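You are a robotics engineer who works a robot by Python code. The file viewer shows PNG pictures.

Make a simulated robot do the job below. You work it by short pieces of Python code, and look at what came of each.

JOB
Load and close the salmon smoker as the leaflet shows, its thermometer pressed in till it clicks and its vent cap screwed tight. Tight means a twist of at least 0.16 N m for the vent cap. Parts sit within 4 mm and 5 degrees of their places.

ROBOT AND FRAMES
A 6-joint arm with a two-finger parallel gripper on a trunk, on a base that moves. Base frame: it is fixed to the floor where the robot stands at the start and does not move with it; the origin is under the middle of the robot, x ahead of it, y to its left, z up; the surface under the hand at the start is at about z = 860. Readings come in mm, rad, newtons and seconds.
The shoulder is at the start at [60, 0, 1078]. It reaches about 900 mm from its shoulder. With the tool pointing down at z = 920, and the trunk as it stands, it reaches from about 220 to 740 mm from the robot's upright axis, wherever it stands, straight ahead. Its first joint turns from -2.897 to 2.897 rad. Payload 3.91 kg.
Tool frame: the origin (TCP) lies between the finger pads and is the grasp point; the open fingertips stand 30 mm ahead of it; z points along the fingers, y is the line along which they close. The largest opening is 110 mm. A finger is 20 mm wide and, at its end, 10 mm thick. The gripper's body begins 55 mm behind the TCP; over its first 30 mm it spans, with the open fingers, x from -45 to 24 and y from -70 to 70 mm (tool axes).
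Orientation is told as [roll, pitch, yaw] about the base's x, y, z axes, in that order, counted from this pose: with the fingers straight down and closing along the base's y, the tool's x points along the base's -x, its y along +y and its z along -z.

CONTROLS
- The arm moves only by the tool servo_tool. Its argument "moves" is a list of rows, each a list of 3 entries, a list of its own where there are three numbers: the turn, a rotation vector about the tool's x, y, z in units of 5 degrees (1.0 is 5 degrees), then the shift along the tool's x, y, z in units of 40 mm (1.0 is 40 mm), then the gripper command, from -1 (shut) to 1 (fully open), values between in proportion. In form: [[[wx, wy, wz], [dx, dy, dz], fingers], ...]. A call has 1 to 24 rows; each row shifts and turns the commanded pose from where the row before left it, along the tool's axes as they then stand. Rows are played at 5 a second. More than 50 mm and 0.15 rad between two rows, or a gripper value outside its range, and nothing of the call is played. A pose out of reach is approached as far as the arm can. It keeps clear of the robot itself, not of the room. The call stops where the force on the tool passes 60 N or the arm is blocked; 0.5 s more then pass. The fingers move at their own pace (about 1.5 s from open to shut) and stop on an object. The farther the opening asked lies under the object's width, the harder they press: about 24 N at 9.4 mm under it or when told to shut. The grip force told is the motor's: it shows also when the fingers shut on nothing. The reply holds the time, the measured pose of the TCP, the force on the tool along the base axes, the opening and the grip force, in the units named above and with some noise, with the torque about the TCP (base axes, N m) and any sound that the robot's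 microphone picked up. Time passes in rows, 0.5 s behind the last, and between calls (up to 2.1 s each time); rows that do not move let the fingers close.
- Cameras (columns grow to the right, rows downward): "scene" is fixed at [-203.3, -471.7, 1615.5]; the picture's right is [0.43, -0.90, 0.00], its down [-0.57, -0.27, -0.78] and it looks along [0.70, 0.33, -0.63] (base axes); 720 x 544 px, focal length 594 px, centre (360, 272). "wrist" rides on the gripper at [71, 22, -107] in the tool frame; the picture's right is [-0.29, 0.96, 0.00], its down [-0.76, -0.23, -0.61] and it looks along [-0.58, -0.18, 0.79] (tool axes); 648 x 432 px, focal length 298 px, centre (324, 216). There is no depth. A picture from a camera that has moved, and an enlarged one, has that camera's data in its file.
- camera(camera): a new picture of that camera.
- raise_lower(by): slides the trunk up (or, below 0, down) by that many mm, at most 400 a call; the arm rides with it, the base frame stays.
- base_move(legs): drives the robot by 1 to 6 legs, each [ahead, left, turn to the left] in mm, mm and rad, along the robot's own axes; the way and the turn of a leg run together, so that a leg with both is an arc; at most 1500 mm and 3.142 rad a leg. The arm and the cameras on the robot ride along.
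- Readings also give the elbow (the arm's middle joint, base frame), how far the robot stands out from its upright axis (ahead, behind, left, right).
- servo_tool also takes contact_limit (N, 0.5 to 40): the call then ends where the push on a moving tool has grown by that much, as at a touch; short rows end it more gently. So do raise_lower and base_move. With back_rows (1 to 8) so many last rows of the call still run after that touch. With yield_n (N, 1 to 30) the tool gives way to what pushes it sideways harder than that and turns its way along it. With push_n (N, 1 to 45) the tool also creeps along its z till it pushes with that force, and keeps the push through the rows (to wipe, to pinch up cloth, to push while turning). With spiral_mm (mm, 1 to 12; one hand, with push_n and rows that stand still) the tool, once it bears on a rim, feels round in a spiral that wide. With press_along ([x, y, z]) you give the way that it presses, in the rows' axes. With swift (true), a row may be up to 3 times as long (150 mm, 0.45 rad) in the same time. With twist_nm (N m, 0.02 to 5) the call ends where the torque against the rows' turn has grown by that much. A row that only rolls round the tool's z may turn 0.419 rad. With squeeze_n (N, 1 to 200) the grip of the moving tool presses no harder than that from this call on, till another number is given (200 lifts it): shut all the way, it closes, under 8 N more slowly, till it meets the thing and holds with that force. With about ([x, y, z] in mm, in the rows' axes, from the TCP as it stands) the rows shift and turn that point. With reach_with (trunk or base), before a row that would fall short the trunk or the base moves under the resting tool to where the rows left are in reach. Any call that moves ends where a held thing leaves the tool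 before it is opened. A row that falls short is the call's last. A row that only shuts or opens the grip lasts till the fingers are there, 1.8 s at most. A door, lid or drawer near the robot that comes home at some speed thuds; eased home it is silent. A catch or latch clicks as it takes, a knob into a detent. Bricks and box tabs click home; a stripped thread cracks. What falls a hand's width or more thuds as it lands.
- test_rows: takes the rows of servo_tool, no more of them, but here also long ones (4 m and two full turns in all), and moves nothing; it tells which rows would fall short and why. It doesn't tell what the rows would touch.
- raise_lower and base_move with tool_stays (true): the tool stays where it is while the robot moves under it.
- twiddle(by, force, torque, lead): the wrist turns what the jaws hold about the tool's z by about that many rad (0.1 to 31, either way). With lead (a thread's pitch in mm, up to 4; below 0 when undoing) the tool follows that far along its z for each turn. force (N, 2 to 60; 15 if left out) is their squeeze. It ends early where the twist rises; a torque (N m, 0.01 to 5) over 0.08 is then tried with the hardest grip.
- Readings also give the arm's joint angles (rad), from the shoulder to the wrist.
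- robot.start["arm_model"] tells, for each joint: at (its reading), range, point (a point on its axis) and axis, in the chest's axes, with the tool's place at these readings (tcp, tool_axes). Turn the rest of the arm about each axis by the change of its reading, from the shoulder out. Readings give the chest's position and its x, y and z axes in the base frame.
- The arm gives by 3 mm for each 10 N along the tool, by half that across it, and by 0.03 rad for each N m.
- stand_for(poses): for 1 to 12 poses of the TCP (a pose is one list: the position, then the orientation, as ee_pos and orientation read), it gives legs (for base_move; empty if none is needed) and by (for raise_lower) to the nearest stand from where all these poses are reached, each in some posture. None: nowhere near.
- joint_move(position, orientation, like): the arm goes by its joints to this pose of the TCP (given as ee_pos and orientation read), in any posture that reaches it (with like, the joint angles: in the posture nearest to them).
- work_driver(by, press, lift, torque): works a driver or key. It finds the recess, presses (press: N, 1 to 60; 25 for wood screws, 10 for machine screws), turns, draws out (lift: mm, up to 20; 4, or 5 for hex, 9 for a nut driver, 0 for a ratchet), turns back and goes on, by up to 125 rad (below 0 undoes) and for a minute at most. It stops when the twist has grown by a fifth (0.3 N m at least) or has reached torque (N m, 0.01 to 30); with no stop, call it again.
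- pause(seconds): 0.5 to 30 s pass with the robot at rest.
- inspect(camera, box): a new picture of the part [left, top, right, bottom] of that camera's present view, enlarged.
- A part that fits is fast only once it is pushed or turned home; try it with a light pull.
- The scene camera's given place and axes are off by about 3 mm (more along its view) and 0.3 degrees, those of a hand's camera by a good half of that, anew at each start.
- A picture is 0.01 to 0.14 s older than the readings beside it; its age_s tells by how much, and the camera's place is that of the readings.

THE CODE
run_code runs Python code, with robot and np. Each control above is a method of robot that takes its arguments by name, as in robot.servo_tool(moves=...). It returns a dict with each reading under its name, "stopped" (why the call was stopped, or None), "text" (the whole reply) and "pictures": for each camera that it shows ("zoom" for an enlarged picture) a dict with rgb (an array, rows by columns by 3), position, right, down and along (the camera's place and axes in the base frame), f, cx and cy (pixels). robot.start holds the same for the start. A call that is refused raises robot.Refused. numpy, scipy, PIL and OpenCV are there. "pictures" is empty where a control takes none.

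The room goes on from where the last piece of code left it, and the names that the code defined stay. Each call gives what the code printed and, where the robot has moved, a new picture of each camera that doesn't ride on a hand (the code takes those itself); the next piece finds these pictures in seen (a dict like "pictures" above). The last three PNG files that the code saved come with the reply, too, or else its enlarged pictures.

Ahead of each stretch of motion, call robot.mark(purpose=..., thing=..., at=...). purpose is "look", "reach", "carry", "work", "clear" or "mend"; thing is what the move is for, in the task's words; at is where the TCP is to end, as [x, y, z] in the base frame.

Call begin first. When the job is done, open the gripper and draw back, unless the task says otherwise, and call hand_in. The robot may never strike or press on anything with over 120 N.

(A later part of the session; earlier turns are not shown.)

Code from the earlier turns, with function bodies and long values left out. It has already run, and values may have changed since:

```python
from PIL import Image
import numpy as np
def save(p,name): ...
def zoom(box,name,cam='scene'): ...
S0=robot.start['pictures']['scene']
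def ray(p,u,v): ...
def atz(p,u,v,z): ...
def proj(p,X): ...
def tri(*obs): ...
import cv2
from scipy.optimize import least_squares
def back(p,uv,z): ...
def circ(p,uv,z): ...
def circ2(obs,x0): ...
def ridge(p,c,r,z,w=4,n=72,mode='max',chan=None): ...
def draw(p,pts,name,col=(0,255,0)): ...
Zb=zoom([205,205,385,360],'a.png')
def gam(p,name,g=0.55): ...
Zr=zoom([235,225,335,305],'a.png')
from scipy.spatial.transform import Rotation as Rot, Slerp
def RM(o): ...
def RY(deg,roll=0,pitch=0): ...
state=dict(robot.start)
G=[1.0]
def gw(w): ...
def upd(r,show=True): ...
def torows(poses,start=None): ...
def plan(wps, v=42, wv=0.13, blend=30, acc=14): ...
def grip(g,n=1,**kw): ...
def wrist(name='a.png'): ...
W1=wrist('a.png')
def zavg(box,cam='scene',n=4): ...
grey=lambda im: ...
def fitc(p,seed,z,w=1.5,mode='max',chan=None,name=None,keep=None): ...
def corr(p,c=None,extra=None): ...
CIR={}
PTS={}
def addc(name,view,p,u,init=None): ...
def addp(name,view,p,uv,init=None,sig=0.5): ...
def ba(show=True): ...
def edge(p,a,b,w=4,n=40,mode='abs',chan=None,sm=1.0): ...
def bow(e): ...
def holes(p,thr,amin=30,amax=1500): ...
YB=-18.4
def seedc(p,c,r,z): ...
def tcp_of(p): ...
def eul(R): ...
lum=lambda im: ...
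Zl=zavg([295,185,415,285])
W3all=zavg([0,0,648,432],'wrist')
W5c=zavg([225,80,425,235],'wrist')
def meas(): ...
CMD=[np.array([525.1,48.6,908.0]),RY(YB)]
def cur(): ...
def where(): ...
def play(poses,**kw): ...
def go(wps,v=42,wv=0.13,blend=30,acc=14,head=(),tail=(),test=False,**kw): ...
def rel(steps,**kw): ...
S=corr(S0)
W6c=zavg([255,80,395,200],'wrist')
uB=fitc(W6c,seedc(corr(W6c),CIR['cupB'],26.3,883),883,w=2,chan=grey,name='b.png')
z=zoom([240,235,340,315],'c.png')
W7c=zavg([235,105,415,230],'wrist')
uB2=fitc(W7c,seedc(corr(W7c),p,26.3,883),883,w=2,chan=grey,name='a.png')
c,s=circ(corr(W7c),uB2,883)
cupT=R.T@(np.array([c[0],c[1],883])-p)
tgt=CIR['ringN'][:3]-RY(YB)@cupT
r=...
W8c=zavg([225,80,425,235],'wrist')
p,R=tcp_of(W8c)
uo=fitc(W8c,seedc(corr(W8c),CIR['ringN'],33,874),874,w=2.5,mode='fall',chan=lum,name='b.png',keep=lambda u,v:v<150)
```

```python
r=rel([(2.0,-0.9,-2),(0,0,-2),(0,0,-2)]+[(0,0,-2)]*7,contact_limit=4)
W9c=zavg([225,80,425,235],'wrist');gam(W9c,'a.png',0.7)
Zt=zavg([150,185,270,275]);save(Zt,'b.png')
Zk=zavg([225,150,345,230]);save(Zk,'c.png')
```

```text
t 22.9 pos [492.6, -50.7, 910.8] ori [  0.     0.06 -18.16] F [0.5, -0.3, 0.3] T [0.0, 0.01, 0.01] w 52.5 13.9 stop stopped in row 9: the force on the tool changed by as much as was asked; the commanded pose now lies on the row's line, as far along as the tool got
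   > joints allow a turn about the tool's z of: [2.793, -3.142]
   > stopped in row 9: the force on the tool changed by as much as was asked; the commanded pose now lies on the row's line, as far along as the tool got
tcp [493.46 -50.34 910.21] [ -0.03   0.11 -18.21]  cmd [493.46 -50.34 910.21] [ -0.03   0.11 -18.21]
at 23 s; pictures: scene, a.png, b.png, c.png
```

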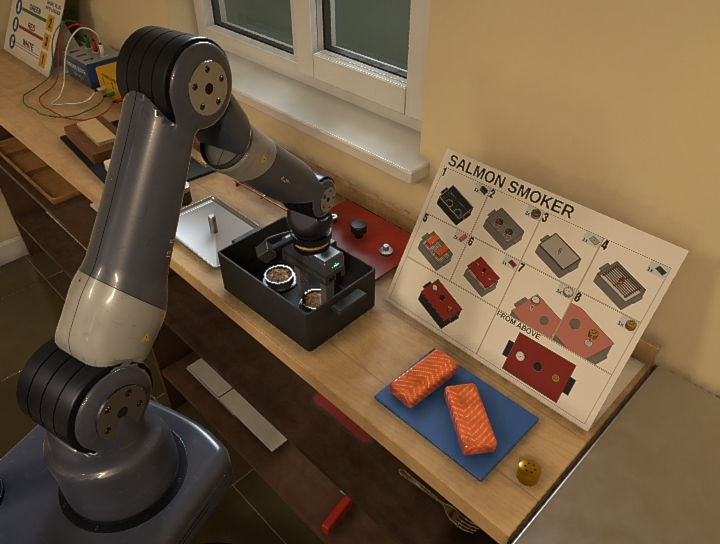

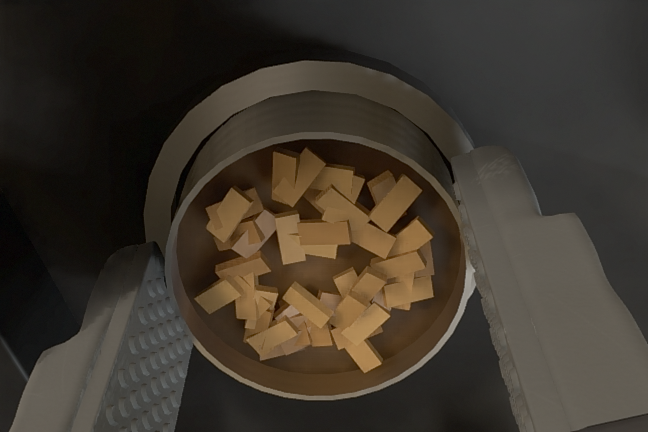

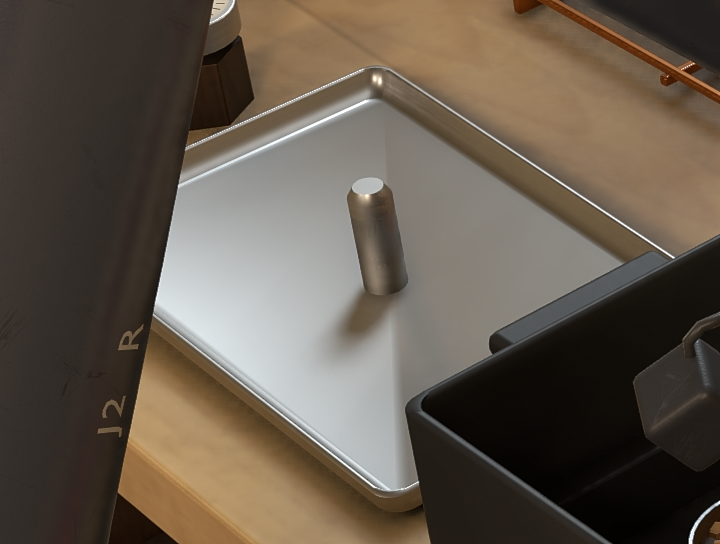

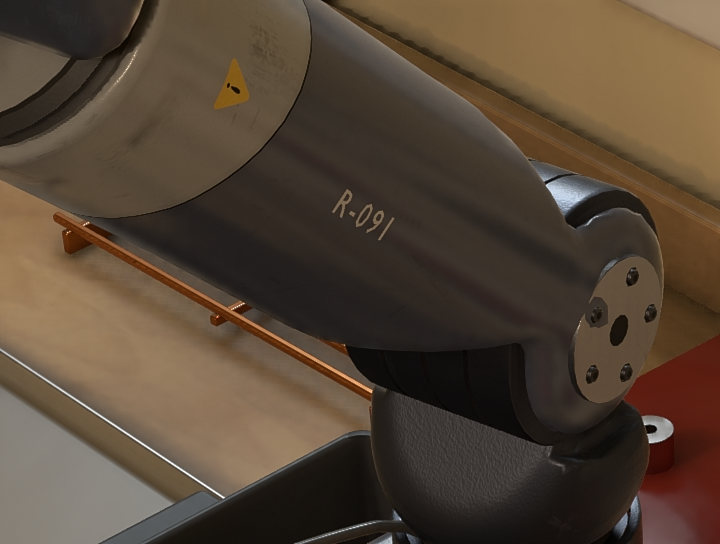

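```python
T=corr(Zt);K=corr(Zk);L=corr(Zl);S=corr(S0)
def vert(p,xy,uv):
    s=least_squares(lambda z:proj(p,[xy[0],xy[1],z[0]])-np.array(uv),[900.]);return s.x[0],s.fun
pb=atz(T,386,281,864);print('post base',pb,'top',vert(T,pb,(367,186)))
cs=[atz(T,377,66,874),atz(T,385,498,874),atz(S,155,221.5,874)];print(cs)
d=cs[2]-cs[1];print(np.linalg.norm(d),np.degrees(np.arctan2(-d[0],d[1])));d=cs[0]-cs[2];print(np.linalg.norm(d),np.degrees(np.arctan2(d[1],d[0])))
f1=atz(K,68,253,862);print(f1,vert(K,f1,(66,220)))
rk=[atz(K,*uv,876) for uv in [(56,215),(283,111),(623,283),(394,408)]];print(rk,np.mean(rk,0),vert(K,np.mean(rk,0),(331,197)))
d=rk[0]-rk[3];print(np.linalg.norm(d),np.degrees(np.arctan2(-d[0],d[1])),np.linalg.norm(rk[1]-rk[0]))
for z in (870,876):
    kb=atz(L,380,279,z);print('knob',kb,vert(L,kb,(380,214)),'boss',atz(L,242,198,z),'stud',atz(L,528,368,z))
hb=atz(S,183,201,862);print('thermo',hb,vert(S,hb,(180.5,185.5)))
for P_ in ([ [*pb[:2],920,0,0,-0.3],[*np.mean(rk,0)[:2],915,0,0,-0.3],[*np.mean(rk,0)[:2],1030,0,0,-0.3]],[[*pb[:2],920,0,0,-0.3],[*pb[:2],1040,0,0,-0.3]],[[*kb[:2],920,0,0,-0.3],[*kb[:2],1040,0,0,-0.3]],[[*hb[:2],920,0,0,-0.3],[*hb[:2],1060,0,0,-0.3]]):
    print(robot.stand_for(poses=[list(map(float,q)) for q in P_])['text'])
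```

```text
post base [615.17 272.78 864.  ] top (np.float64(905.6140133834394), array([ 0.74, -0.14]))
[array([722.12, 353.61, 874.  ]), array([501.69, 188.05, 874.  ]), array([579.23, 404.48, 874.  ])]
229.90317107494658 -19.712320401475274
151.67651664468698 -19.596149049646936
[794.97 339.54 862.  ] (np.float64(877.1937041449657), array([-3.08,  0.47]))
[array([798.97, 345.93, 876.  ]), array([911.98, 308.61, 876.  ]), array([851.44, 113.53, 876.  ]), array([735.92, 149.65, 876.  ])] [824.58 229.43 876.  ] (np.float64(899.9091867764446), array([-0.99,  0.1 ]))
206.15695720167162 -17.808001855620955 119.010227250872
knob [727.29 -24.24 870.  ] (np.float64(901.1022142899477), array([-0.26,  0.  ])) boss [754.05  51.12 870.  ] stud [ 699.28 -100.23  870.  ]
knob [719.79 -27.85 876.  ] (np.float64(906.852647709012), array([-0.26,  0.  ])) boss [746.34  46.91 876.  ] stud [ 692.   -103.23  876.  ]
thermo [687.54 416.33 862.  ] (np.float64(903.6327038515119), array([-0.93,  0.21]))
legs: [[225.0, 375.0, 0.0]]
by: 0.0
legs: [[75.0, 75.0, 0.0]]
by: 0.0
legs: [[75.0, 0.0, 0.0]]
by: 0.0
legs: [[150.0, 225.0, 0.0]]
by: 0.0
at 23 s; pictures: scene
```

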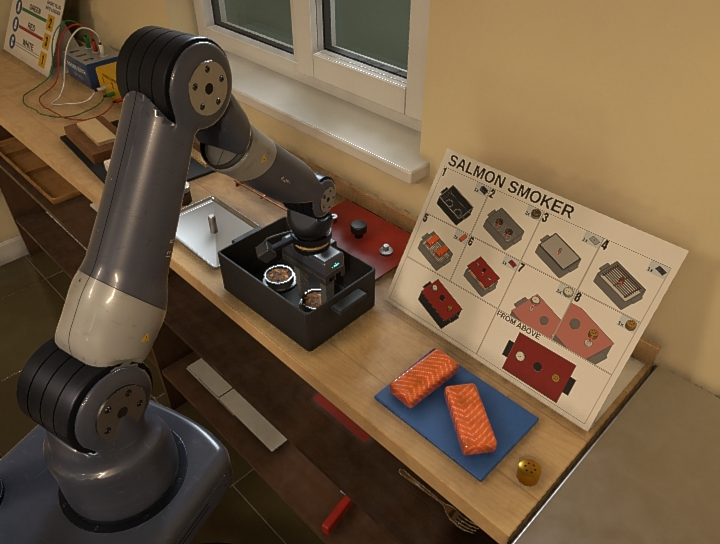

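```python
Zbase=zoom([0,240,400,544],'a.png');gam(Zbase,'a.png',0.55)
e1,e2=atz(S,135,228,862),atz(S,505,540,862);d=e1-e2;d/=np.linalg.norm(d);nT=np.array([d[1],-d[0],0]);bT=d
print(e1,e2,np.degrees(np.arctan2(nT[1],nT[0])),e1@nT)
w=corr(W1);print([atz(w,*uv,z)@nT for uv in [(3,131),(405,3)] for z in (862,835)])
for z in (250,300,350,400): print(z,[atz(S,*uv,z)[:2] for uv in [(143,397),(200,428),(228,455),(230,485),(190,540),(30,430),(0,455)]])
Zleft=zoom([0,100,240,330],'b.png');gam(Zleft,'b.png',0.55)
```

```text
[552.88 441.61 862.  ] [ 212.8  -480.89  862.  ] -20.236318610641508 366.00312643387133
[np.float64(369.1541796238767), np.float64(371.6488624845472), np.float64(368.48125864399134), np.float64(370.8890994636515)]
250 [array([517.33, 569.67]), array([501.  , 354.02]), array([463.39, 234.25]), array([393.35, 178.6 ]), array([235.37, 180.63]), array([294.74, 772.05]), array([204.  , 779.14])]
300 [array([490.84, 531.52]), array([475.1 , 323.75]), array([438.87, 208.36]), array([371.38, 154.75]), array([219.18, 156.7 ]), array([276.38, 726.5 ]), array([188.96, 733.33])]
350 [array([464.34, 493.37]), array([449.2 , 293.48]), array([414.35, 182.47]), array([349.42, 130.89]), array([202.99, 132.78]), array([258.02, 680.96]), array([173.92, 687.52])]
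400 [array([437.85, 455.22]), array([423.3 , 263.22]), array([389.82, 156.58]), array([327.46, 107.04]), array([186.81, 108.85]), array([239.67, 635.41]), array([158.88, 641.72])]
at 23 s; pictures: a.png, b.png
```

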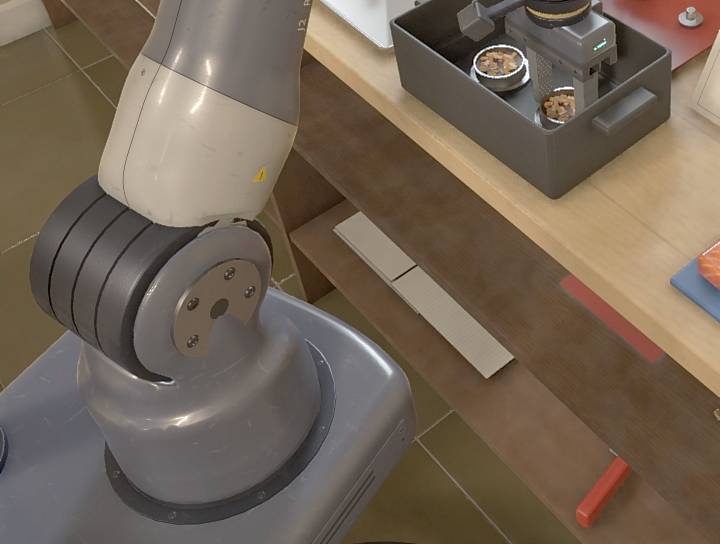

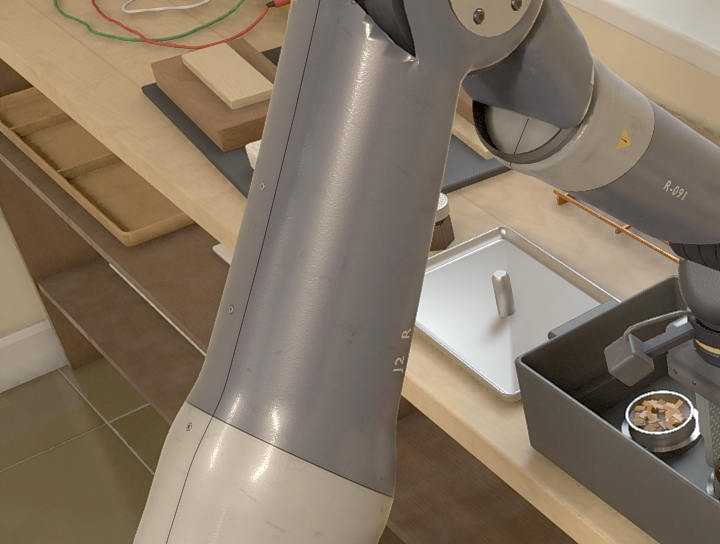

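```python
B=corr(Zbase);print('panel foot',atz(B,308,303,0),atz(B,308,303,0)@nT)
B2=corr(Zleft);print('left foot',atz(B2,74,370,0),atz(B2,74,370,0)@nT)
robot.mark(purpose='clear',thing='second wood chip cup',at=[493,-50,1030])
r=go([([493.4,-50.3,1030],RY(YB),None)],head=[gw(66)])
W10=wrist('a.png');W10=zavg([0,0,648,432],'wrist');gam(W10,'a.png',0.7)
W10a=zavg([150,0,420,200],'wrist');gam(W10a,'b.png',0.6)
W10b=zavg([370,0,648,230],'wrist');gam(W10b,'c.png',0.6)
```

```text
panel foot [651.29 636.42  -0.  ] 390.9543219912512
left foot [1050.56 1750.14    0.  ] 380.3464922944534
t 24.8 pos [495.4, -50.6, 1029.3] ori [  0.06   0.23 -18.16] F [-0.1, -0.5, 0.3] T [-0.01, -0.01, -0.02] w 65.5 0.1 stop None
   > joints allow a turn about the tool's z of: [2.793, -3.142]
tcp [ 494.92  -50.74 1030.2 ] [  0.02   0.2  -18.21]  cmd [ 493.4  -50.3 1030. ] [  0.    0.  -18.4]
at 25 s; pictures: scene, a.png, b.png, c.png
```

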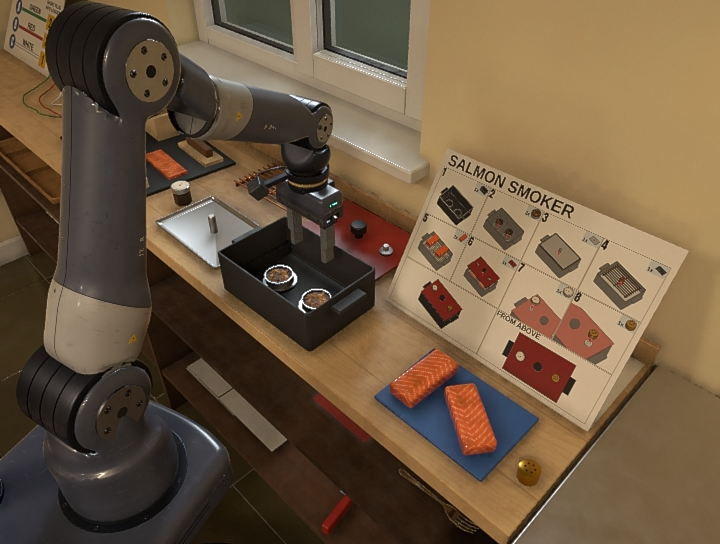

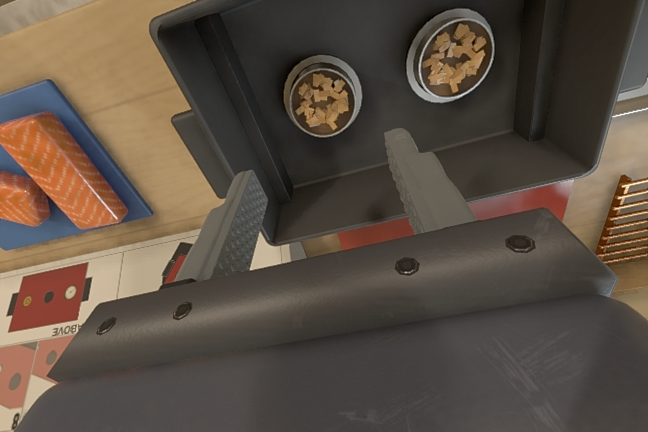

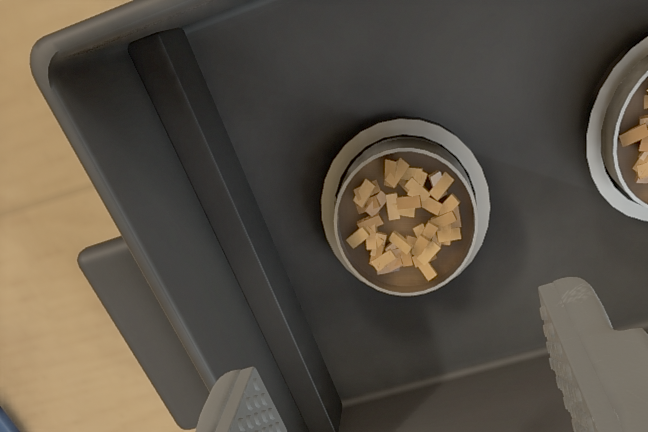

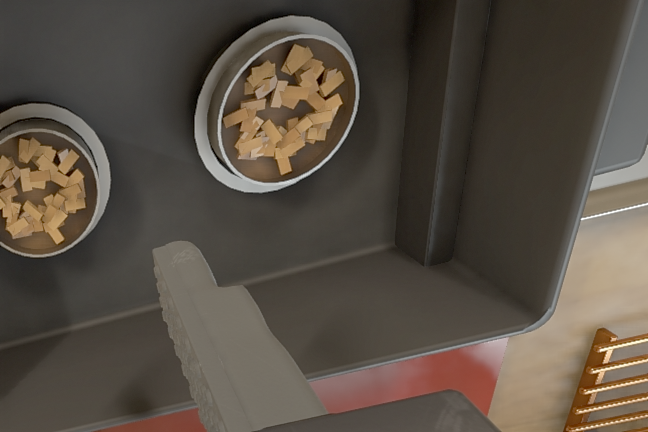

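```python
BC=(CIR['ringN'][:2]+CIR['ringF'][:2])/2;d=CIR['ringF'][:2]-CIR['ringN'][:2];BY=np.degrees(np.arctan2(-d[0],d[1]));print(BC,BY,np.linalg.norm(d))
def axes(yaw): a=np.radians(yaw);return np.array([np.cos(a),np.sin(a)]),np.array([-np.sin(a),np.cos(a)])
def loc(X,c=None,yaw=None):
    c=BC if c is None else c;ex,ey=axes(BY if yaw is None else yaw);X=np.asarray(X)[...,:2]-np.asarray(c)[:2];return np.stack([X@ex,X@ey],-1)
def glob(a,b,z,c=None,yaw=None):
    c=BC if c is None else c;ex,ey=axes(BY if yaw is None else yaw);return np.array([*(np.asarray(c)[:2]+a*ex+b*ey),z])
def ortho(p,z,c=None,yaw=None,hx=100,hy=150,res=3,name=None,g=0.6,grid=10):
    c=BC if c is None else c;ex,ey=axes(BY if yaw is None else yaw)
    bb,aa=np.meshgrid(hy-(np.arange(int(2*hy*res))+.5)/res,hx-(np.arange(int(2*hx*res))+.5)/res)
    X=np.dstack([c[0]+aa*ex[0]+bb*ey[0],c[1]+aa*ex[1]+bb*ey[1],np.full_like(aa,z)]);uv=proj(p,X).astype(np.float32)-.5
    im=cv2.remap(np.asarray(p['rgb'],np.float32),uv[...,0],uv[...,1],cv2.INTER_LINEAR)
    im=(255*(im.clip(0,255)/255)**g).astype(np.uint8)
    if name: Image.fromarray(im).save(name)
    return im
def ledge(p,a,b,z,c=None,yaw=None,**kw):
    e=edge(p,a,b,**kw);q=loc(back(corr(p),e,z),c,yaw);k=0 if np.ptp(q[:,0])<np.ptp(q[:,1]) else 1
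    s=least_squares(lambda x:q[:,k]-x[0]-x[1]*q[:,1-k],[np.median(q[:,k]),0],loss='cauchy',f_scale=0.1)
    return 'ab'[k],round(float(s.x[0]),2),'mid',round(float(np.median(q[:,k])),2),'yaw',round(float(np.degrees(s.x[1])*(-1 if k==0 else 1)),2),'sd',round(float(np.median(np.abs(s.fun))),2)
for z in (946,950):
    print(z)
    print('W10 -end outer',ledge(W10a,(35,80),(118,230),z))
    print('W10 +end outer',ledge(W10b,(590,190),(558,298),z))
    print('W10 far outer',ledge(W10b,(320,379),(510,337),z,chan=lambda im:im[...,0]))
    print('W3 +end outer',ledge(W3all,(509,40),(512,3),z,w=3))
    print('scene far outer',ledge(Zb,(390,69),(550,166),z,chan=lambda im:im[...,0]))
    print('scene +end outer',ledge(Zb,(250,76),(310,45),z,chan=lambda im:im[...,0]))
    print('scene near',[loc(atz(corr(Zb),*uv,z)) for uv in [(89,168),(250,288),(402,388)]])
print('ledge',tri((corr(W10b),427,265),(corr(Zr),399,114)),tri((corr(W10b),452,259),(corr(Zr),377,100)))
print(loc(tri((corr(W10b),427,265),(corr(Zr),399,114))[0]),loc(tri((corr(W10b),452,259),(corr(Zr),377,100))[0]))
ortho(corr(W10),948,name='a.png');ortho(corr(Zb),948,name='b.png')
Zt=zavg([150,170,270,275]);Zth=zavg([160,175,204,210]);gam(Zth,'c.png',0.7)
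W10f=zavg([0,70,170,260],'wrist');W10l=zavg([0,255,110,340],'wrist')
```

```text
[509.38  -0.33] -18.266648300950298 104.06921113138105
946
W10 -end outer ('b', -128.56, 'mid', -128.54, 'yaw', -0.03, 'sd', 0.01)
W10 +end outer ('b', 129.22, 'mid', 129.22, 'yaw', 0.0, 'sd', 0.02)
W10 far outer ('a', 88.91, 'mid', 89.02, 'yaw', -0.08, 'sd', 0.02)
W3 +end outer ('b', 126.86, 'mid', 126.83, 'yaw', 0.03, 'sd', 0.02)
scene far outer ('a', 88.88, 'mid', 88.89, 'yaw', -0.03, 'sd', 0.13)
scene +end outer ('b', 130.75, 'mid', 128.53, 'yaw', -2.25, 'sd', 0.13)
scene near [array([-80.82, 125.66]), array([-83.82, -12.59]), array([ -80.27, -120.14])]
950
W10 -end outer ('b', -126.51, 'mid', -126.48, 'yaw', -0.03, 'sd', 0.01)
W10 +end outer ('b', 125.91, 'mid', 125.91, 'yaw', 0.0, 'sd', 0.02)
W10 far outer ('a', 85.6, 'mid', 85.71, 'yaw', -0.08, 'sd', 0.02)
W3 +end outer ('b', 124.95, 'mid', 124.93, 'yaw', 0.03, 'sd', 0.02)
scene far outer ('a', 85.19, 'mid', 85.19, 'yaw', -0.03, 'sd', 0.12)
scene +end outer ('b', 125.84, 'mid', 123.75, 'yaw', -2.25, 'sd', 0.13)
scene near [array([-83.5, 120.9]), array([-86.5 , -16.53]), array([ -82.96, -123.44])]
ledge (array([620.79,  79.18, 893.75]), [0.5, 0.5]) (array([624.91,  89.47, 893.01]), [0.5, 0.5])
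[ 80.88 110.42] [ 81.57 121.49]
at 25 s; pictures: a.png, b.png, c.png
```

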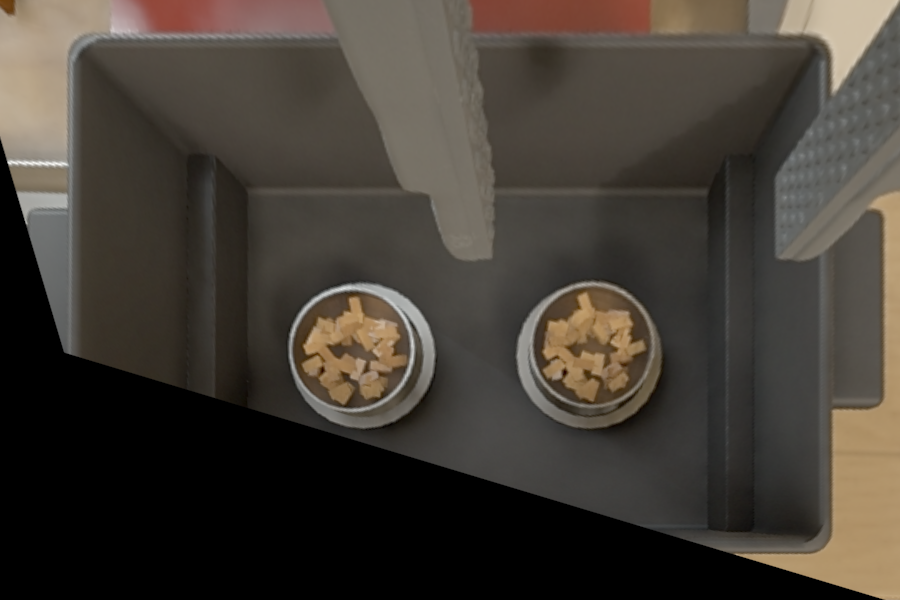

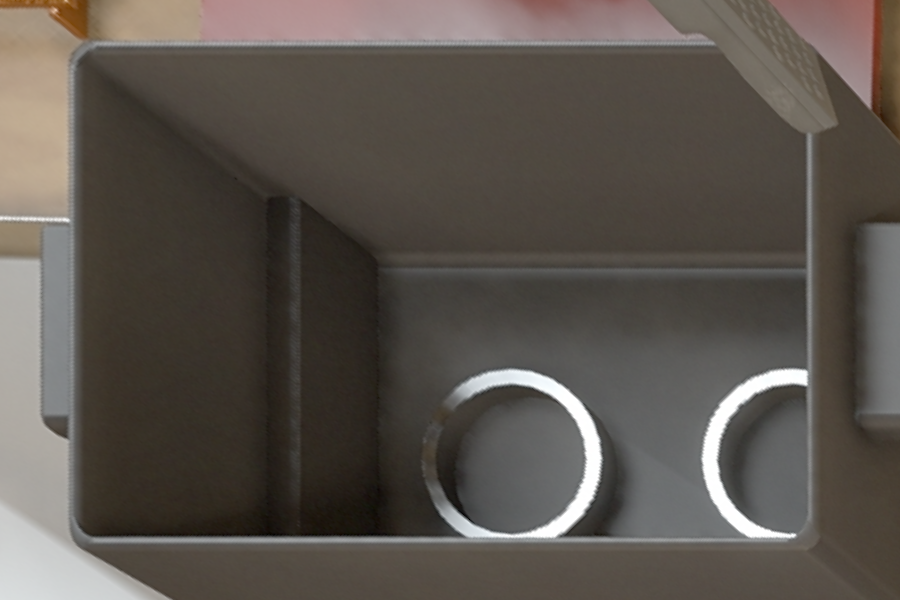

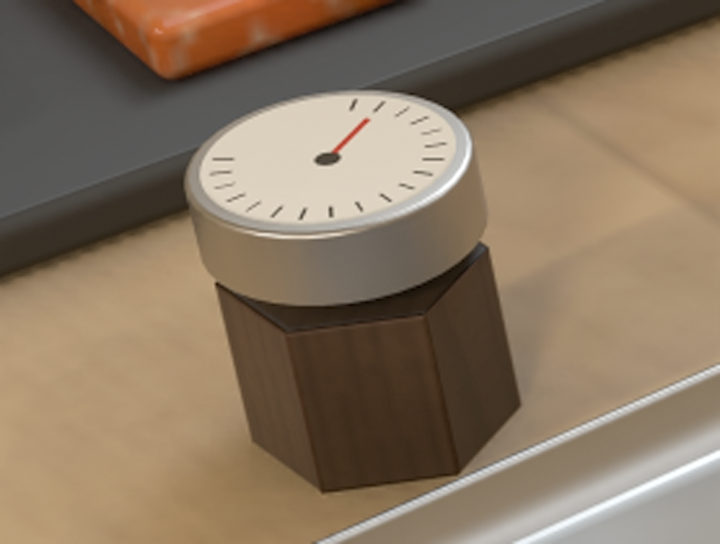

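```python
robot.mark(purpose='reach',thing='drip tray',at=[615,273,915])
r=upd(robot.base_move(legs=[[104,157,0]]))
print(r['robot x, y, heading'],r['chest position'],r['chest axes'])
CMD[:]=meas();where()
r=go([([615.2,272.8,1025],RY(-19.6),gw(40))],test=True)
r=go([([612,255,1030],RY(-19.6),gw(44)),([615.2,272.8,1005],RY(-19.6),gw(40))])
W11=zavg([0,0,648,432],'wrist');gam(W11,'a.png',0.8)
```

```text
t 26.4 pos [598.1, 107.8, 1029.3] ori [  0.06   0.17 -18.05] F [0.9, -0.9, 0.2] T [0.0, 0.01, -0.03] w 65.5 0.0 stop None
[105.1, 155.8, 0.003] [104.9, 156.5, 1078.5] [[1.0, 0.0033, -0.0004], [-0.0033, 1.0, 0.0001], [0.0004, -0.0001, 1.0]]
tcp [ 597.98  108.05 1030.71] [  0.06   0.15 -18.07]  cmd [ 597.98  108.05 1030.71] [  0.06   0.15 -18.07]
6 every row is in reach
t 28.2 pos [615.9, 272.3, 1003.0] ori [  0.     0.11 -19.31] F [0.2, -0.4, 1.2] T [0.01, 0.01, 0.0] w 41.5 0.0 stop None
   > joints allow a turn about the tool's z of: [2.269, -3.491]
tcp [ 615.34  272.78 1003.71] [ -0.04   0.1  -19.29]  cmd [ 615.2  272.8 1005. ] [  0.    0.  -19.6]
at 28 s; pictures: scene, a.png
```

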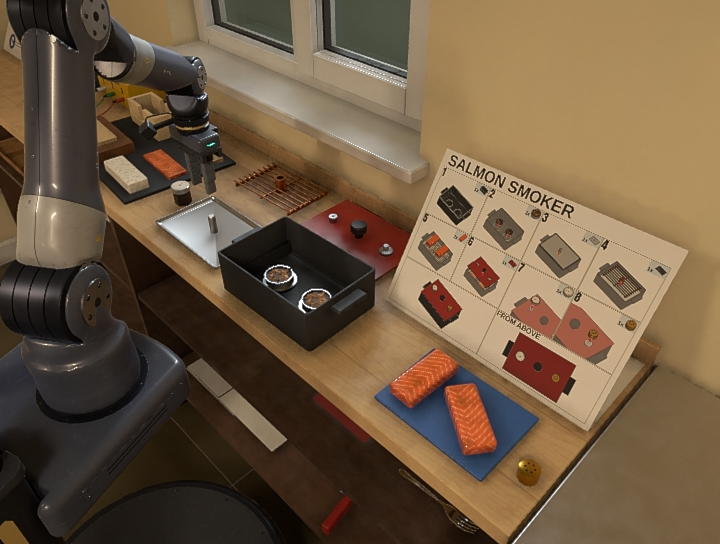

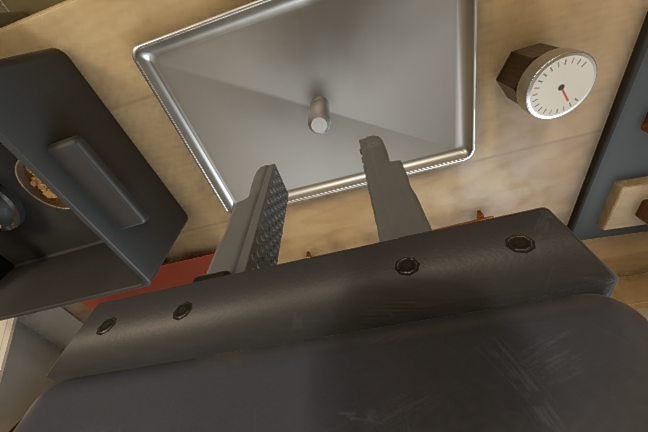

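```python
W11p=zavg([280,85,360,145],'wrist');gam(W11p,'a.png',0.8)
W11t=zavg([485,35,610,130],'wrist');gam(W11t,'b.png',0.8)
Zp=zavg([195,205,233,240]);gam(Zp,'c.png',0.8)
Zk=zavg([225,150,345,230]);Zh=zavg([263,168,299,196]);Zl=zavg([295,185,415,285]);Zboss=zavg([318,205,350,229]);Zknob=zavg([340,214,376,242]);Zstud=zavg([370,237,402,261])
W11a=zavg([115,0,330,225],'wrist');W11b=zavg([280,0,500,215],'wrist')
```

```text
at 28 s; pictures: a.png, b.png, c.png
```

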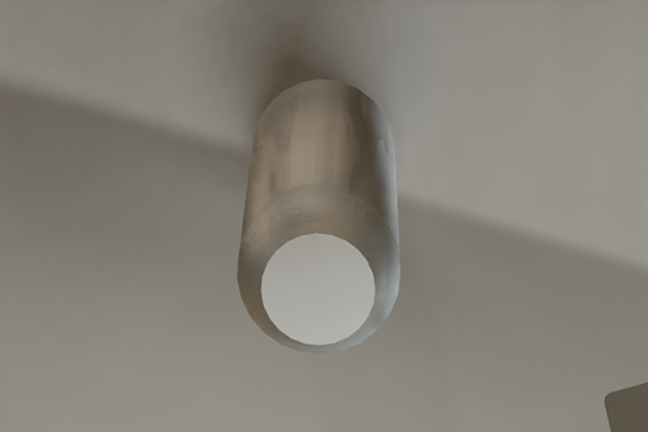

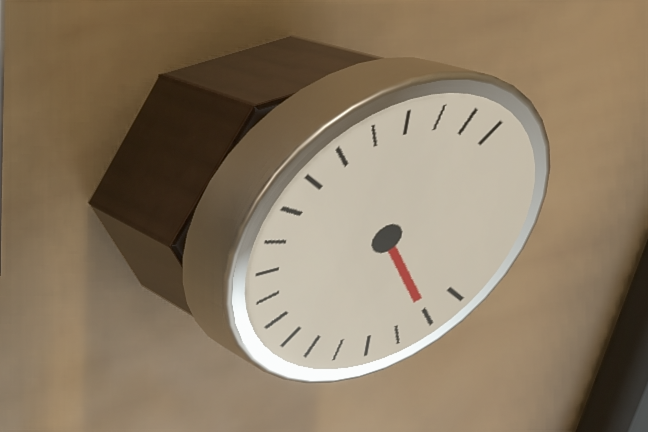

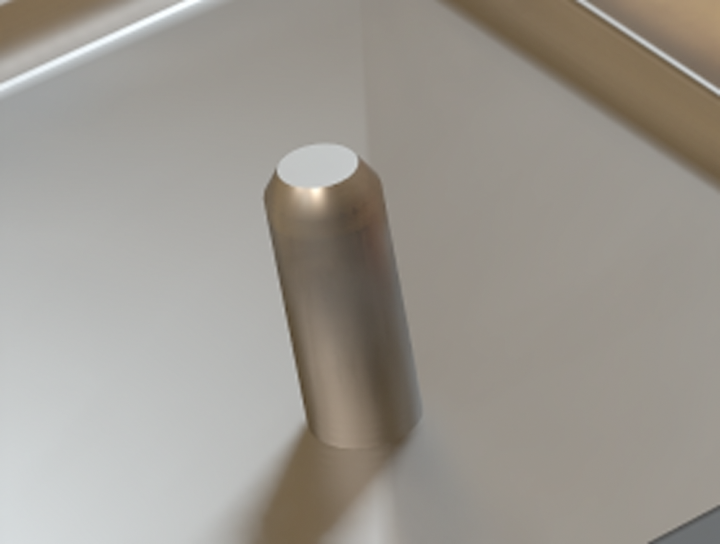

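```python
print(tri((corr(W11p),318,289),(corr(Zp),317.5,165)),tri((corr(W11t),386.5,238.5),(corr(Zth),327.5,158.5)))
addp('post','s',Zp,(317.5,165),[615,273,905],0.3);addp('post','11',W11p,(318,289),sig=0.1)
addp('dial','s',Zth,(327.5,158.5),[687,416,903],0.3);addp('dial','11',W11t,(386.5,238.5),sig=0.1)
ba()
post=PTS['post'].copy()
w=corr(W11p);print('post dia',np.linalg.norm(atz(w,237,275,post[2]-5)-atz(w,401,275,post[2]-5)),'top dia',np.linalg.norm(atz(w,261,289,post[2])-atz(w,375,289,post[2])))
print('base z',vert(corr(Zp),post,(364,417)))
print('tray corner',tri((corr(W11),473,157),(corr(S0),211.5,196)), 'holder foot',tri((corr(W11t),160,75),(corr(Zth),323,492)),tri((corr(W11t),89,203),(corr(Zth),457,474)),'holder top',tri((corr(W11t),254,106),(corr(Zth),289,334)))
for z in (874,):
    print(ledge(W11,(140,47),(250,6),z,post,-19.6,w=3,mode='max'),ledge(W11,(138,66),(222,202),z,post,-19.6,w=3,mode='max'),ledge(W11,(476,5),(474,145),z,post,-19.6,w=3,mode='max'),ledge(W11,(292,202),(362,186),z,post,-19.6,w=3,mode='max'))
im=ortho(corr(W11),874,post,-19.6,name='a.png');im=ortho(corr(Zt),874,post,-19.6,name='b.png')
```

```text
(array([613.49, 271.01, 907.42]), [0.3, 0.3]) (array([685.57, 412.5 , 907.23]), [0.4, 0.4])
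   cupA s 0.08;   cupA 0 0.11;   cupA 1 0.12;   cupB s 0.07;   cupB 0 0.1;   ringN 0 0.13;   ringN 1 0.09;   ringF s 0.1;   ringF 0 0.07;   cupA2 2 0.05;   ringN 3 0.06;   ringF 3 0.08;   cupB 6 0.06;   cap s [ 0.06 -0.08];   cap 1 [-0.01 -0.05];   post s [ 0. -0.];   post 11 [-0. -0.];   dial s [ 0.07 -0.03];   dial 11 [ 0.   -0.01];
cost 17.511433462980605 {'w': array([ 0.81, -0.67, -0.77, -0.02,  0.05, -0.08]), 's': array([-0.07,  1.25, -5.44, -0.12, -0.21, -0.08])}
cupA [ 379.64 -194.78  882.85   26.32] [1.21 1.13 1.74 0.07]
cupB [ 487.53 -213.78  882.84   26.33] [1.21 1.11 1.75 0.07]
ringN [493.06 -49.88 873.93  27.94] [1.23 1.16 1.75 0.05]
ringF [525.71  48.93 873.97  27.94] [1.24 1.19 1.76 0.06]
cupA2 [ 379.31 -196.52  882.82   26.32] [1.22 1.18 1.74 0.07]
cap [ 316.84 -486.16  882.6 ] [1.32 1.29 1.87]
post [613.55 270.86 907.39] [1.31 1.24 1.88]
dial [685.66 412.27 907.33] [1.78 1.35 2.47]
post dia 16.22590723634419 top dia 11.05354853348426
base z (np.float64(864.9412064710306), array([ 1.65, -0.32]))
tray corner (array([721.9 , 354.77, 874.72]), [2.0, 2.0]) holder foot (array([666.16, 408.64, 861.14]), [0.1, 0.1]) (array([678.84, 393.39, 861.26]), [0.3, 0.3]) holder top (array([666.28, 408.62, 888.71]), [0.1, 0.1])
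('a', -77.49, 'mid', -77.52, 'yaw', -0.03, 'sd', 0.03) ('b', -116.04, 'mid', -116.33, 'yaw', -0.57, 'sd', 0.08) ('b', 116.77, 'mid', 116.72, 'yaw', -0.12, 'sd', 0.03) ('a', 76.25, 'mid', 76.29, 'yaw', 0.11, 'sd', 0.06)
at 28 s; pictures: a.png, b.png
```

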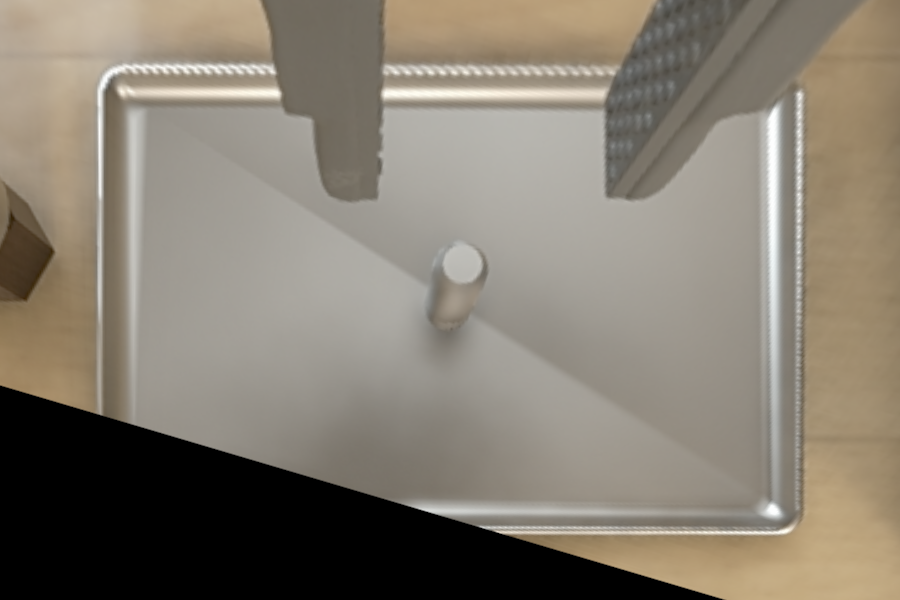

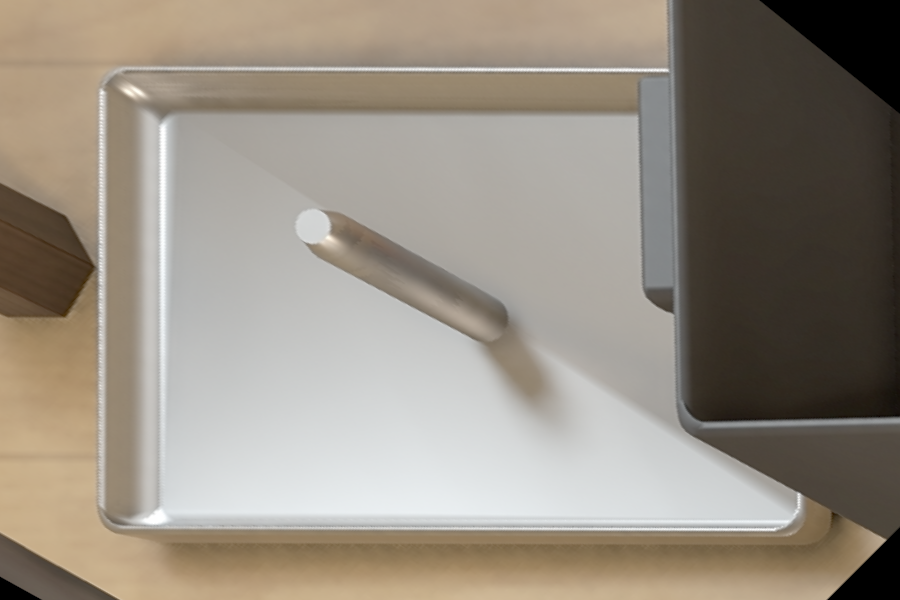

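```python
CMD[0]=CMD[0]+[0.1,0,-0.7];CMD[1]=RY(-19.35,0,0.08)
robot.mark(purpose='reach',thing='drip tray',at=[613.5,270.9,904])
r=go([([613.5,270.9,904],RY(-19.6),gw(34))],v=32,acc=10,tail=[-1],squeeze_n=200)
W12=zavg([0,0,648,432],'wrist');gam(W12,'a.png',0.8)
assert 12<r['grip_width']<18
robot.mark(purpose='carry',thing='drip tray',at=[BC[0],BC[1],937])
r=go([([613.5,270.9,1025],None,None),([*BC,1025],RY(BY),None),([*BC,1010],RY(BY),None)],v=32,acc=9,blend=25)
W13=zavg([0,0,648,432],'wrist');gam(W13,'b.png',0.8)
Z13=zavg([205,175,385,350]);gam(Z13,'c.png',0.8)
```

```text
t 30.4 pos [613.7, 269.8, 903.4] ori [  0.11  -0.11 -19.82] F [-0.4, 1.2, -0.3] T [0.02, -0.01, 0.0] w 15.8 24.0 stop None
   > joints allow a turn about the tool's z of: [2.269, -3.491]
tcp [613.62 270.31 902.86] [  0.12  -0.16 -19.81]  cmd [613.5 270.9 904. ] [  0.    0.  -19.6]
t 34.6 pos [508.2, -0.4, 1009.5] ori [  0.06   0.17 -18.51] F [0.4, -0.3, -3.8] T [-0.03, 0.01, 0.0] w 15.8 24.2 stop None
   > joints allow a turn about the tool's z of: [2.967, -2.793]
tcp [ 507.99   -0.5  1009.35] [  0.05   0.12 -18.56]  cmd [ 509.38   -0.33 1010.  ] [  0.     0.   -18.27]
at 35 s; pictures: scene, a.png, b.png, c.png
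```

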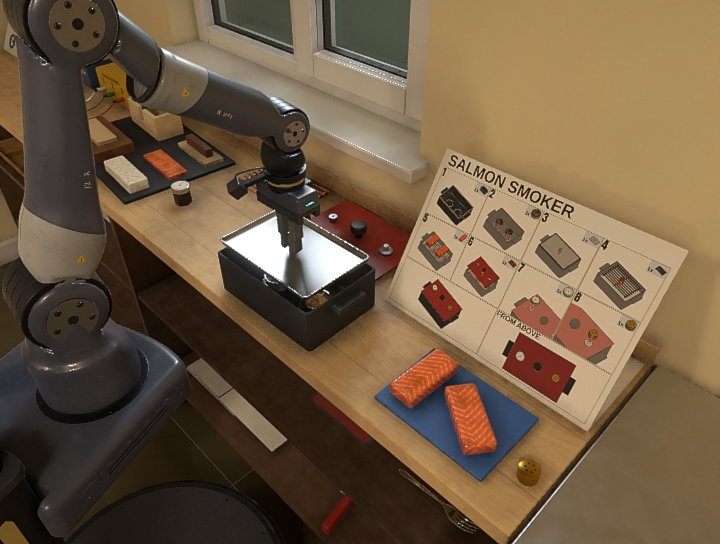

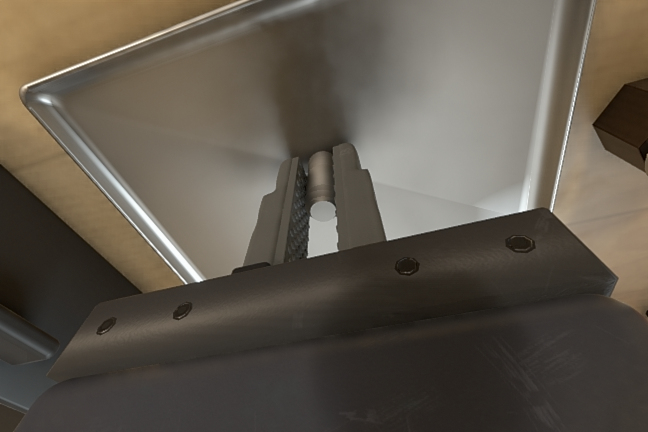

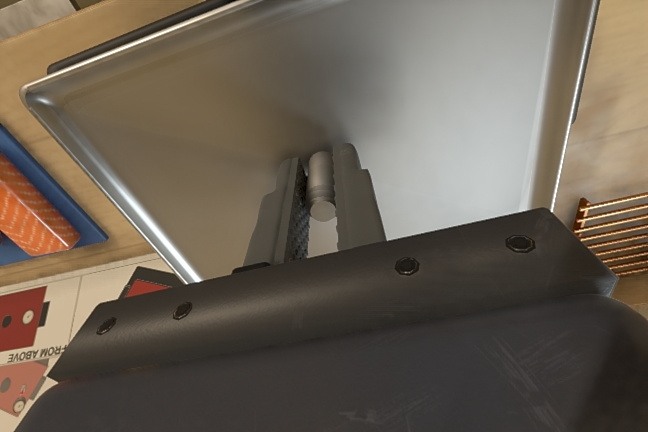

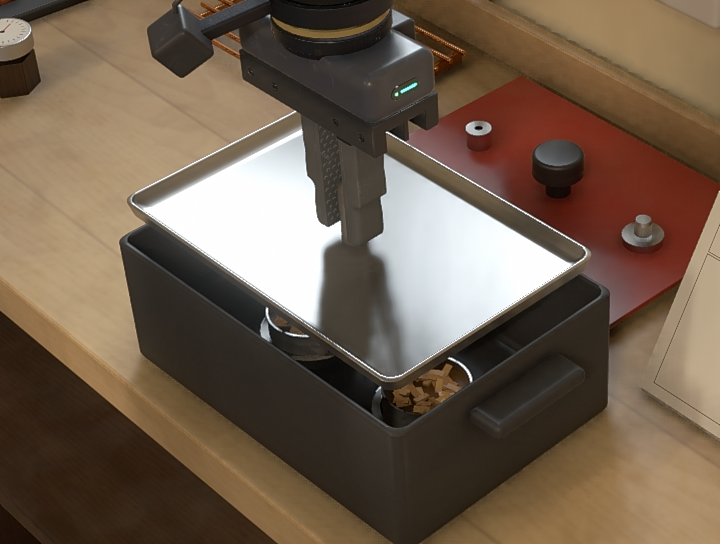

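```python
p,R=tcp_of(W13);zt=874+p[2]-902.9;print(p,eul(R),zt)
print('tray',ledge(W13,(35,85),(240,3),zt,w=3,mode='max'),ledge(W13,(32,117),(170,271),zt,w=4,mode='abs'),ledge(W13,(596,10),(557,200),zt,w=3,mode='max'))
print('before',ledge(W12,(35,85),(240,3),874,post,-19.6,w=3,mode='max'),ledge(W12,(32,115),(170,269),874,post,-19.6,w=4,mode='abs'),ledge(W12,(594,10),(556,200),874,post,-19.6,w=3,mode='max'))
print('box near',ledge(W13,(60,61),(190,7),951,w=3))
print('post',loc(atz(corr(W13),322.5,210.5,907.4+p[2]-902.9)))
im=ortho(corr(Z13),zt,name='a.png');im=ortho(corr(Z13),951,name='b.png')
```

```text
[ 507.78   -0.61 1009.21] [  0.05   0.06 -18.62] 980.3075652245808
tray ('a', -78.22, 'mid', -78.7, 'yaw', -0.59, 'sd', 0.05) ('b', -118.43, 'mid', -118.02, 'yaw', -0.39, 'sd', 0.11) ('b', 116.46, 'mid', 116.47, 'yaw', -0.55, 'sd', 0.0)
before ('a', -76.76, 'mid', -76.94, 'yaw', -0.31, 'sd', 0.08) ('b', -115.58, 'mid', -115.48, 'yaw', -0.7, 'sd', 0.04) ('b', 116.31, 'mid', 116.31, 'yaw', -0.07, 'sd', 0.0)
box near ('a', -84.68, 'mid', -84.7, 'yaw', -0.01, 'sd', 0.01)
post [-1.49 -0.5 ]
at 35 s; pictures: a.png, b.png
```

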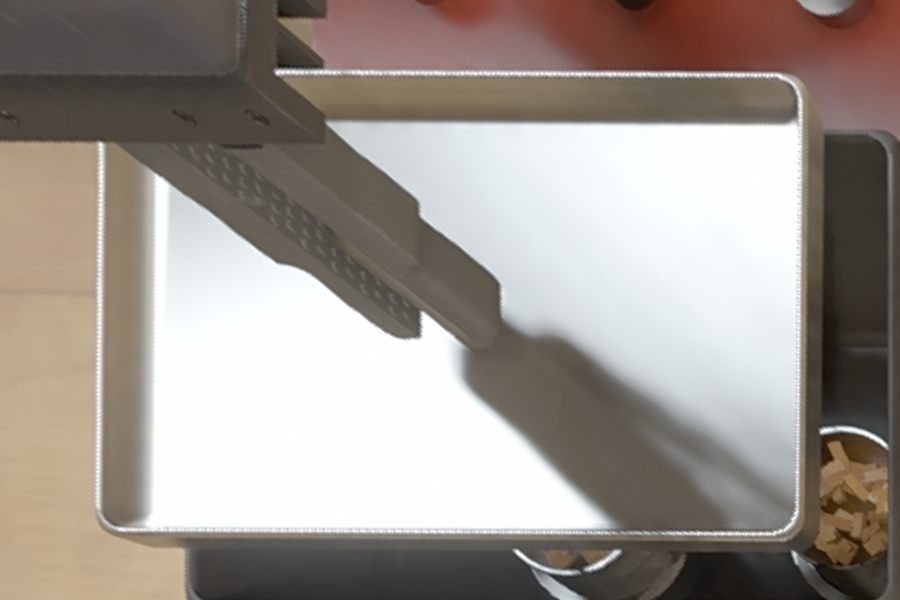

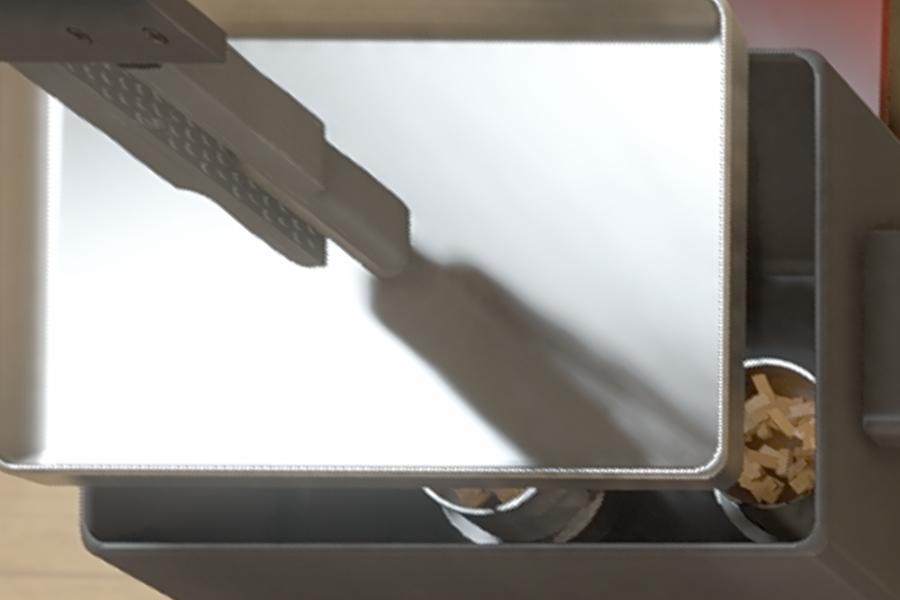

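```python
r=rel([(1.2,-0.1,-8,0.4)]+[(0,0,-10)]*5+[(0,0,-8)]+[(0,0,-2.5)]*6,contact_limit=5)
W14=zavg([0,0,648,432],'wrist');gam(W14,'a.png',0.8)
Z14=zavg([205,190,385,355]);gam(Z14,'b.png',0.8)
p,R=tcp_of(W14);zt=874+p[2]-902.9
print('tray',ledge(W14,(35,85),(240,3),zt,w=3,mode='max'),ledge(W14,(596,10),(557,200),zt,w=3,mode='max'))
print('post',loc(atz(corr(W14),322.5,210.5,907.4+p[2]-902.9)))
```

```text
t 38.7 pos [509.2, -1.5, 937.3] ori [  0.     0.   -18.16] F [-0.4, -1.1, -0.5] T [0.03, 0.08, 0.03] w 15.8 24.1 stop stopped in row 12: the force on the tool changed by as much as was asked; the commanded pose now lies on the row's line, as far along as the tool got
   > joints allow a turn about the tool's z of: [3.142, -2.793]
   > stopped in row 12: the force on the tool changed by as much as was asked; the commanded pose now lies on the row's line, as far along as the tool got
tcp [509.2   -1.39 937.48] [ -0.01  -0.06 -18.17]  cmd [509.2   -1.39 937.48] [ -0.01  -0.06 -18.17]
tray ('a', -75.71, 'mid', -75.2, 'yaw', 0.53, 'sd', 0.0) ('b', 116.14, 'mid', 116.14, 'yaw', 0.03, 'sd', 0.0)
post [ 0.06 -0.69]
at 39 s; pictures: scene, a.png, b.png
```

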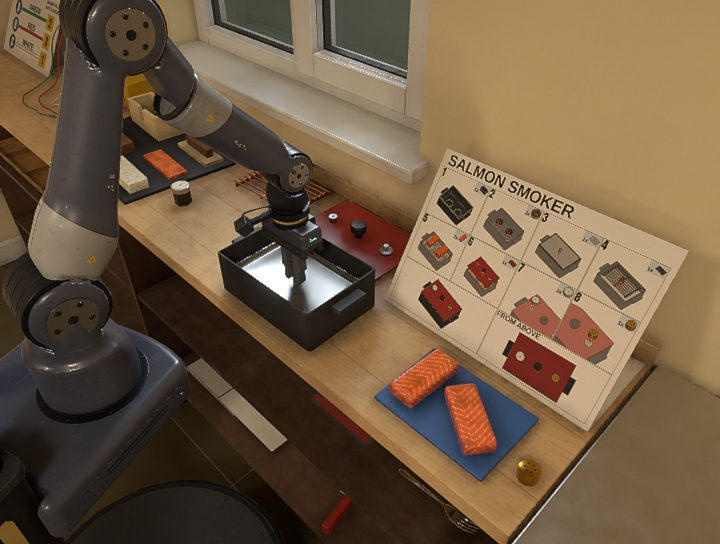

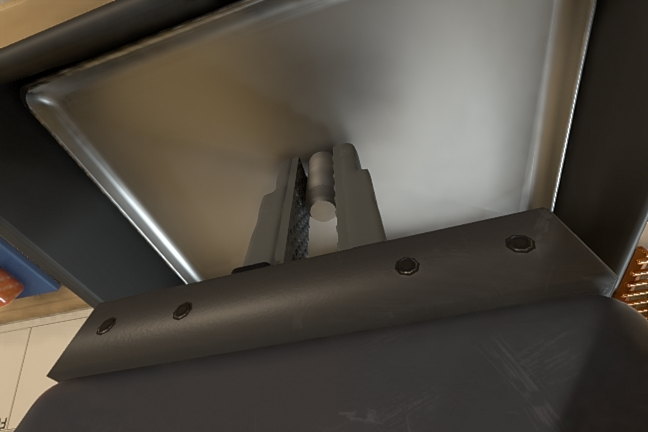

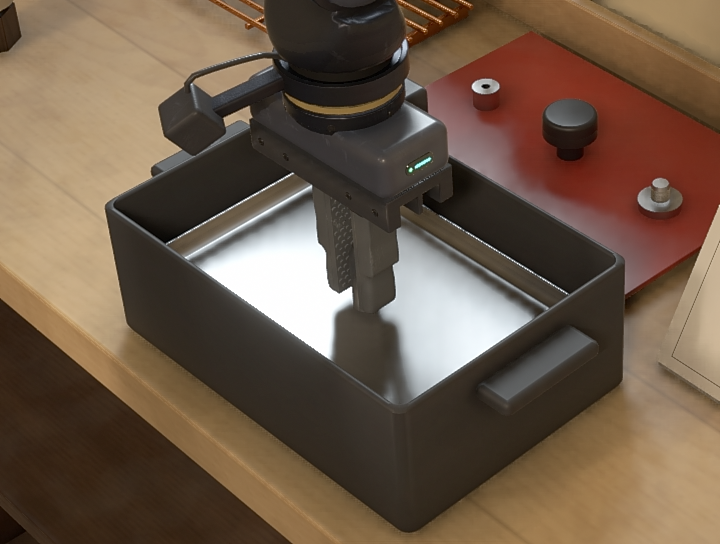

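```python
Zs=zoom([330,120,450,230],'a.png');gam(Zs,'a.png',0.8)
K=corr(Zk);S=corr(S0)
print('upstand foot',atz(K,450,170,861)@nT,atz(K,640,275,861)@nT)
rk=[atz(K,*uv,876) for uv in [(56,215),(283,111),(623,283),(394,408)]];RC=np.mean(rk,0);print(RC,RC@nT,vert(K,RC,(331,197)))
gam(Zh,'b.png',0.7);im=ortho(K,876,RC,-17.8,name='c.png')
print('rod end',tri((corr(W10b),601,333),(K,394,408)))
```

```text
upstand foot 784.2991110320118 784.9508286502546
[824.89 229.02 876.  ] 694.7582619919955 (np.float64(899.9146881687881), array([-1.01,  0.1 ]))
rod end (array([745.55, 158.55, 864.98]), [3.3, 3.3])
at 39 s; pictures: a.png, b.png, c.png
```

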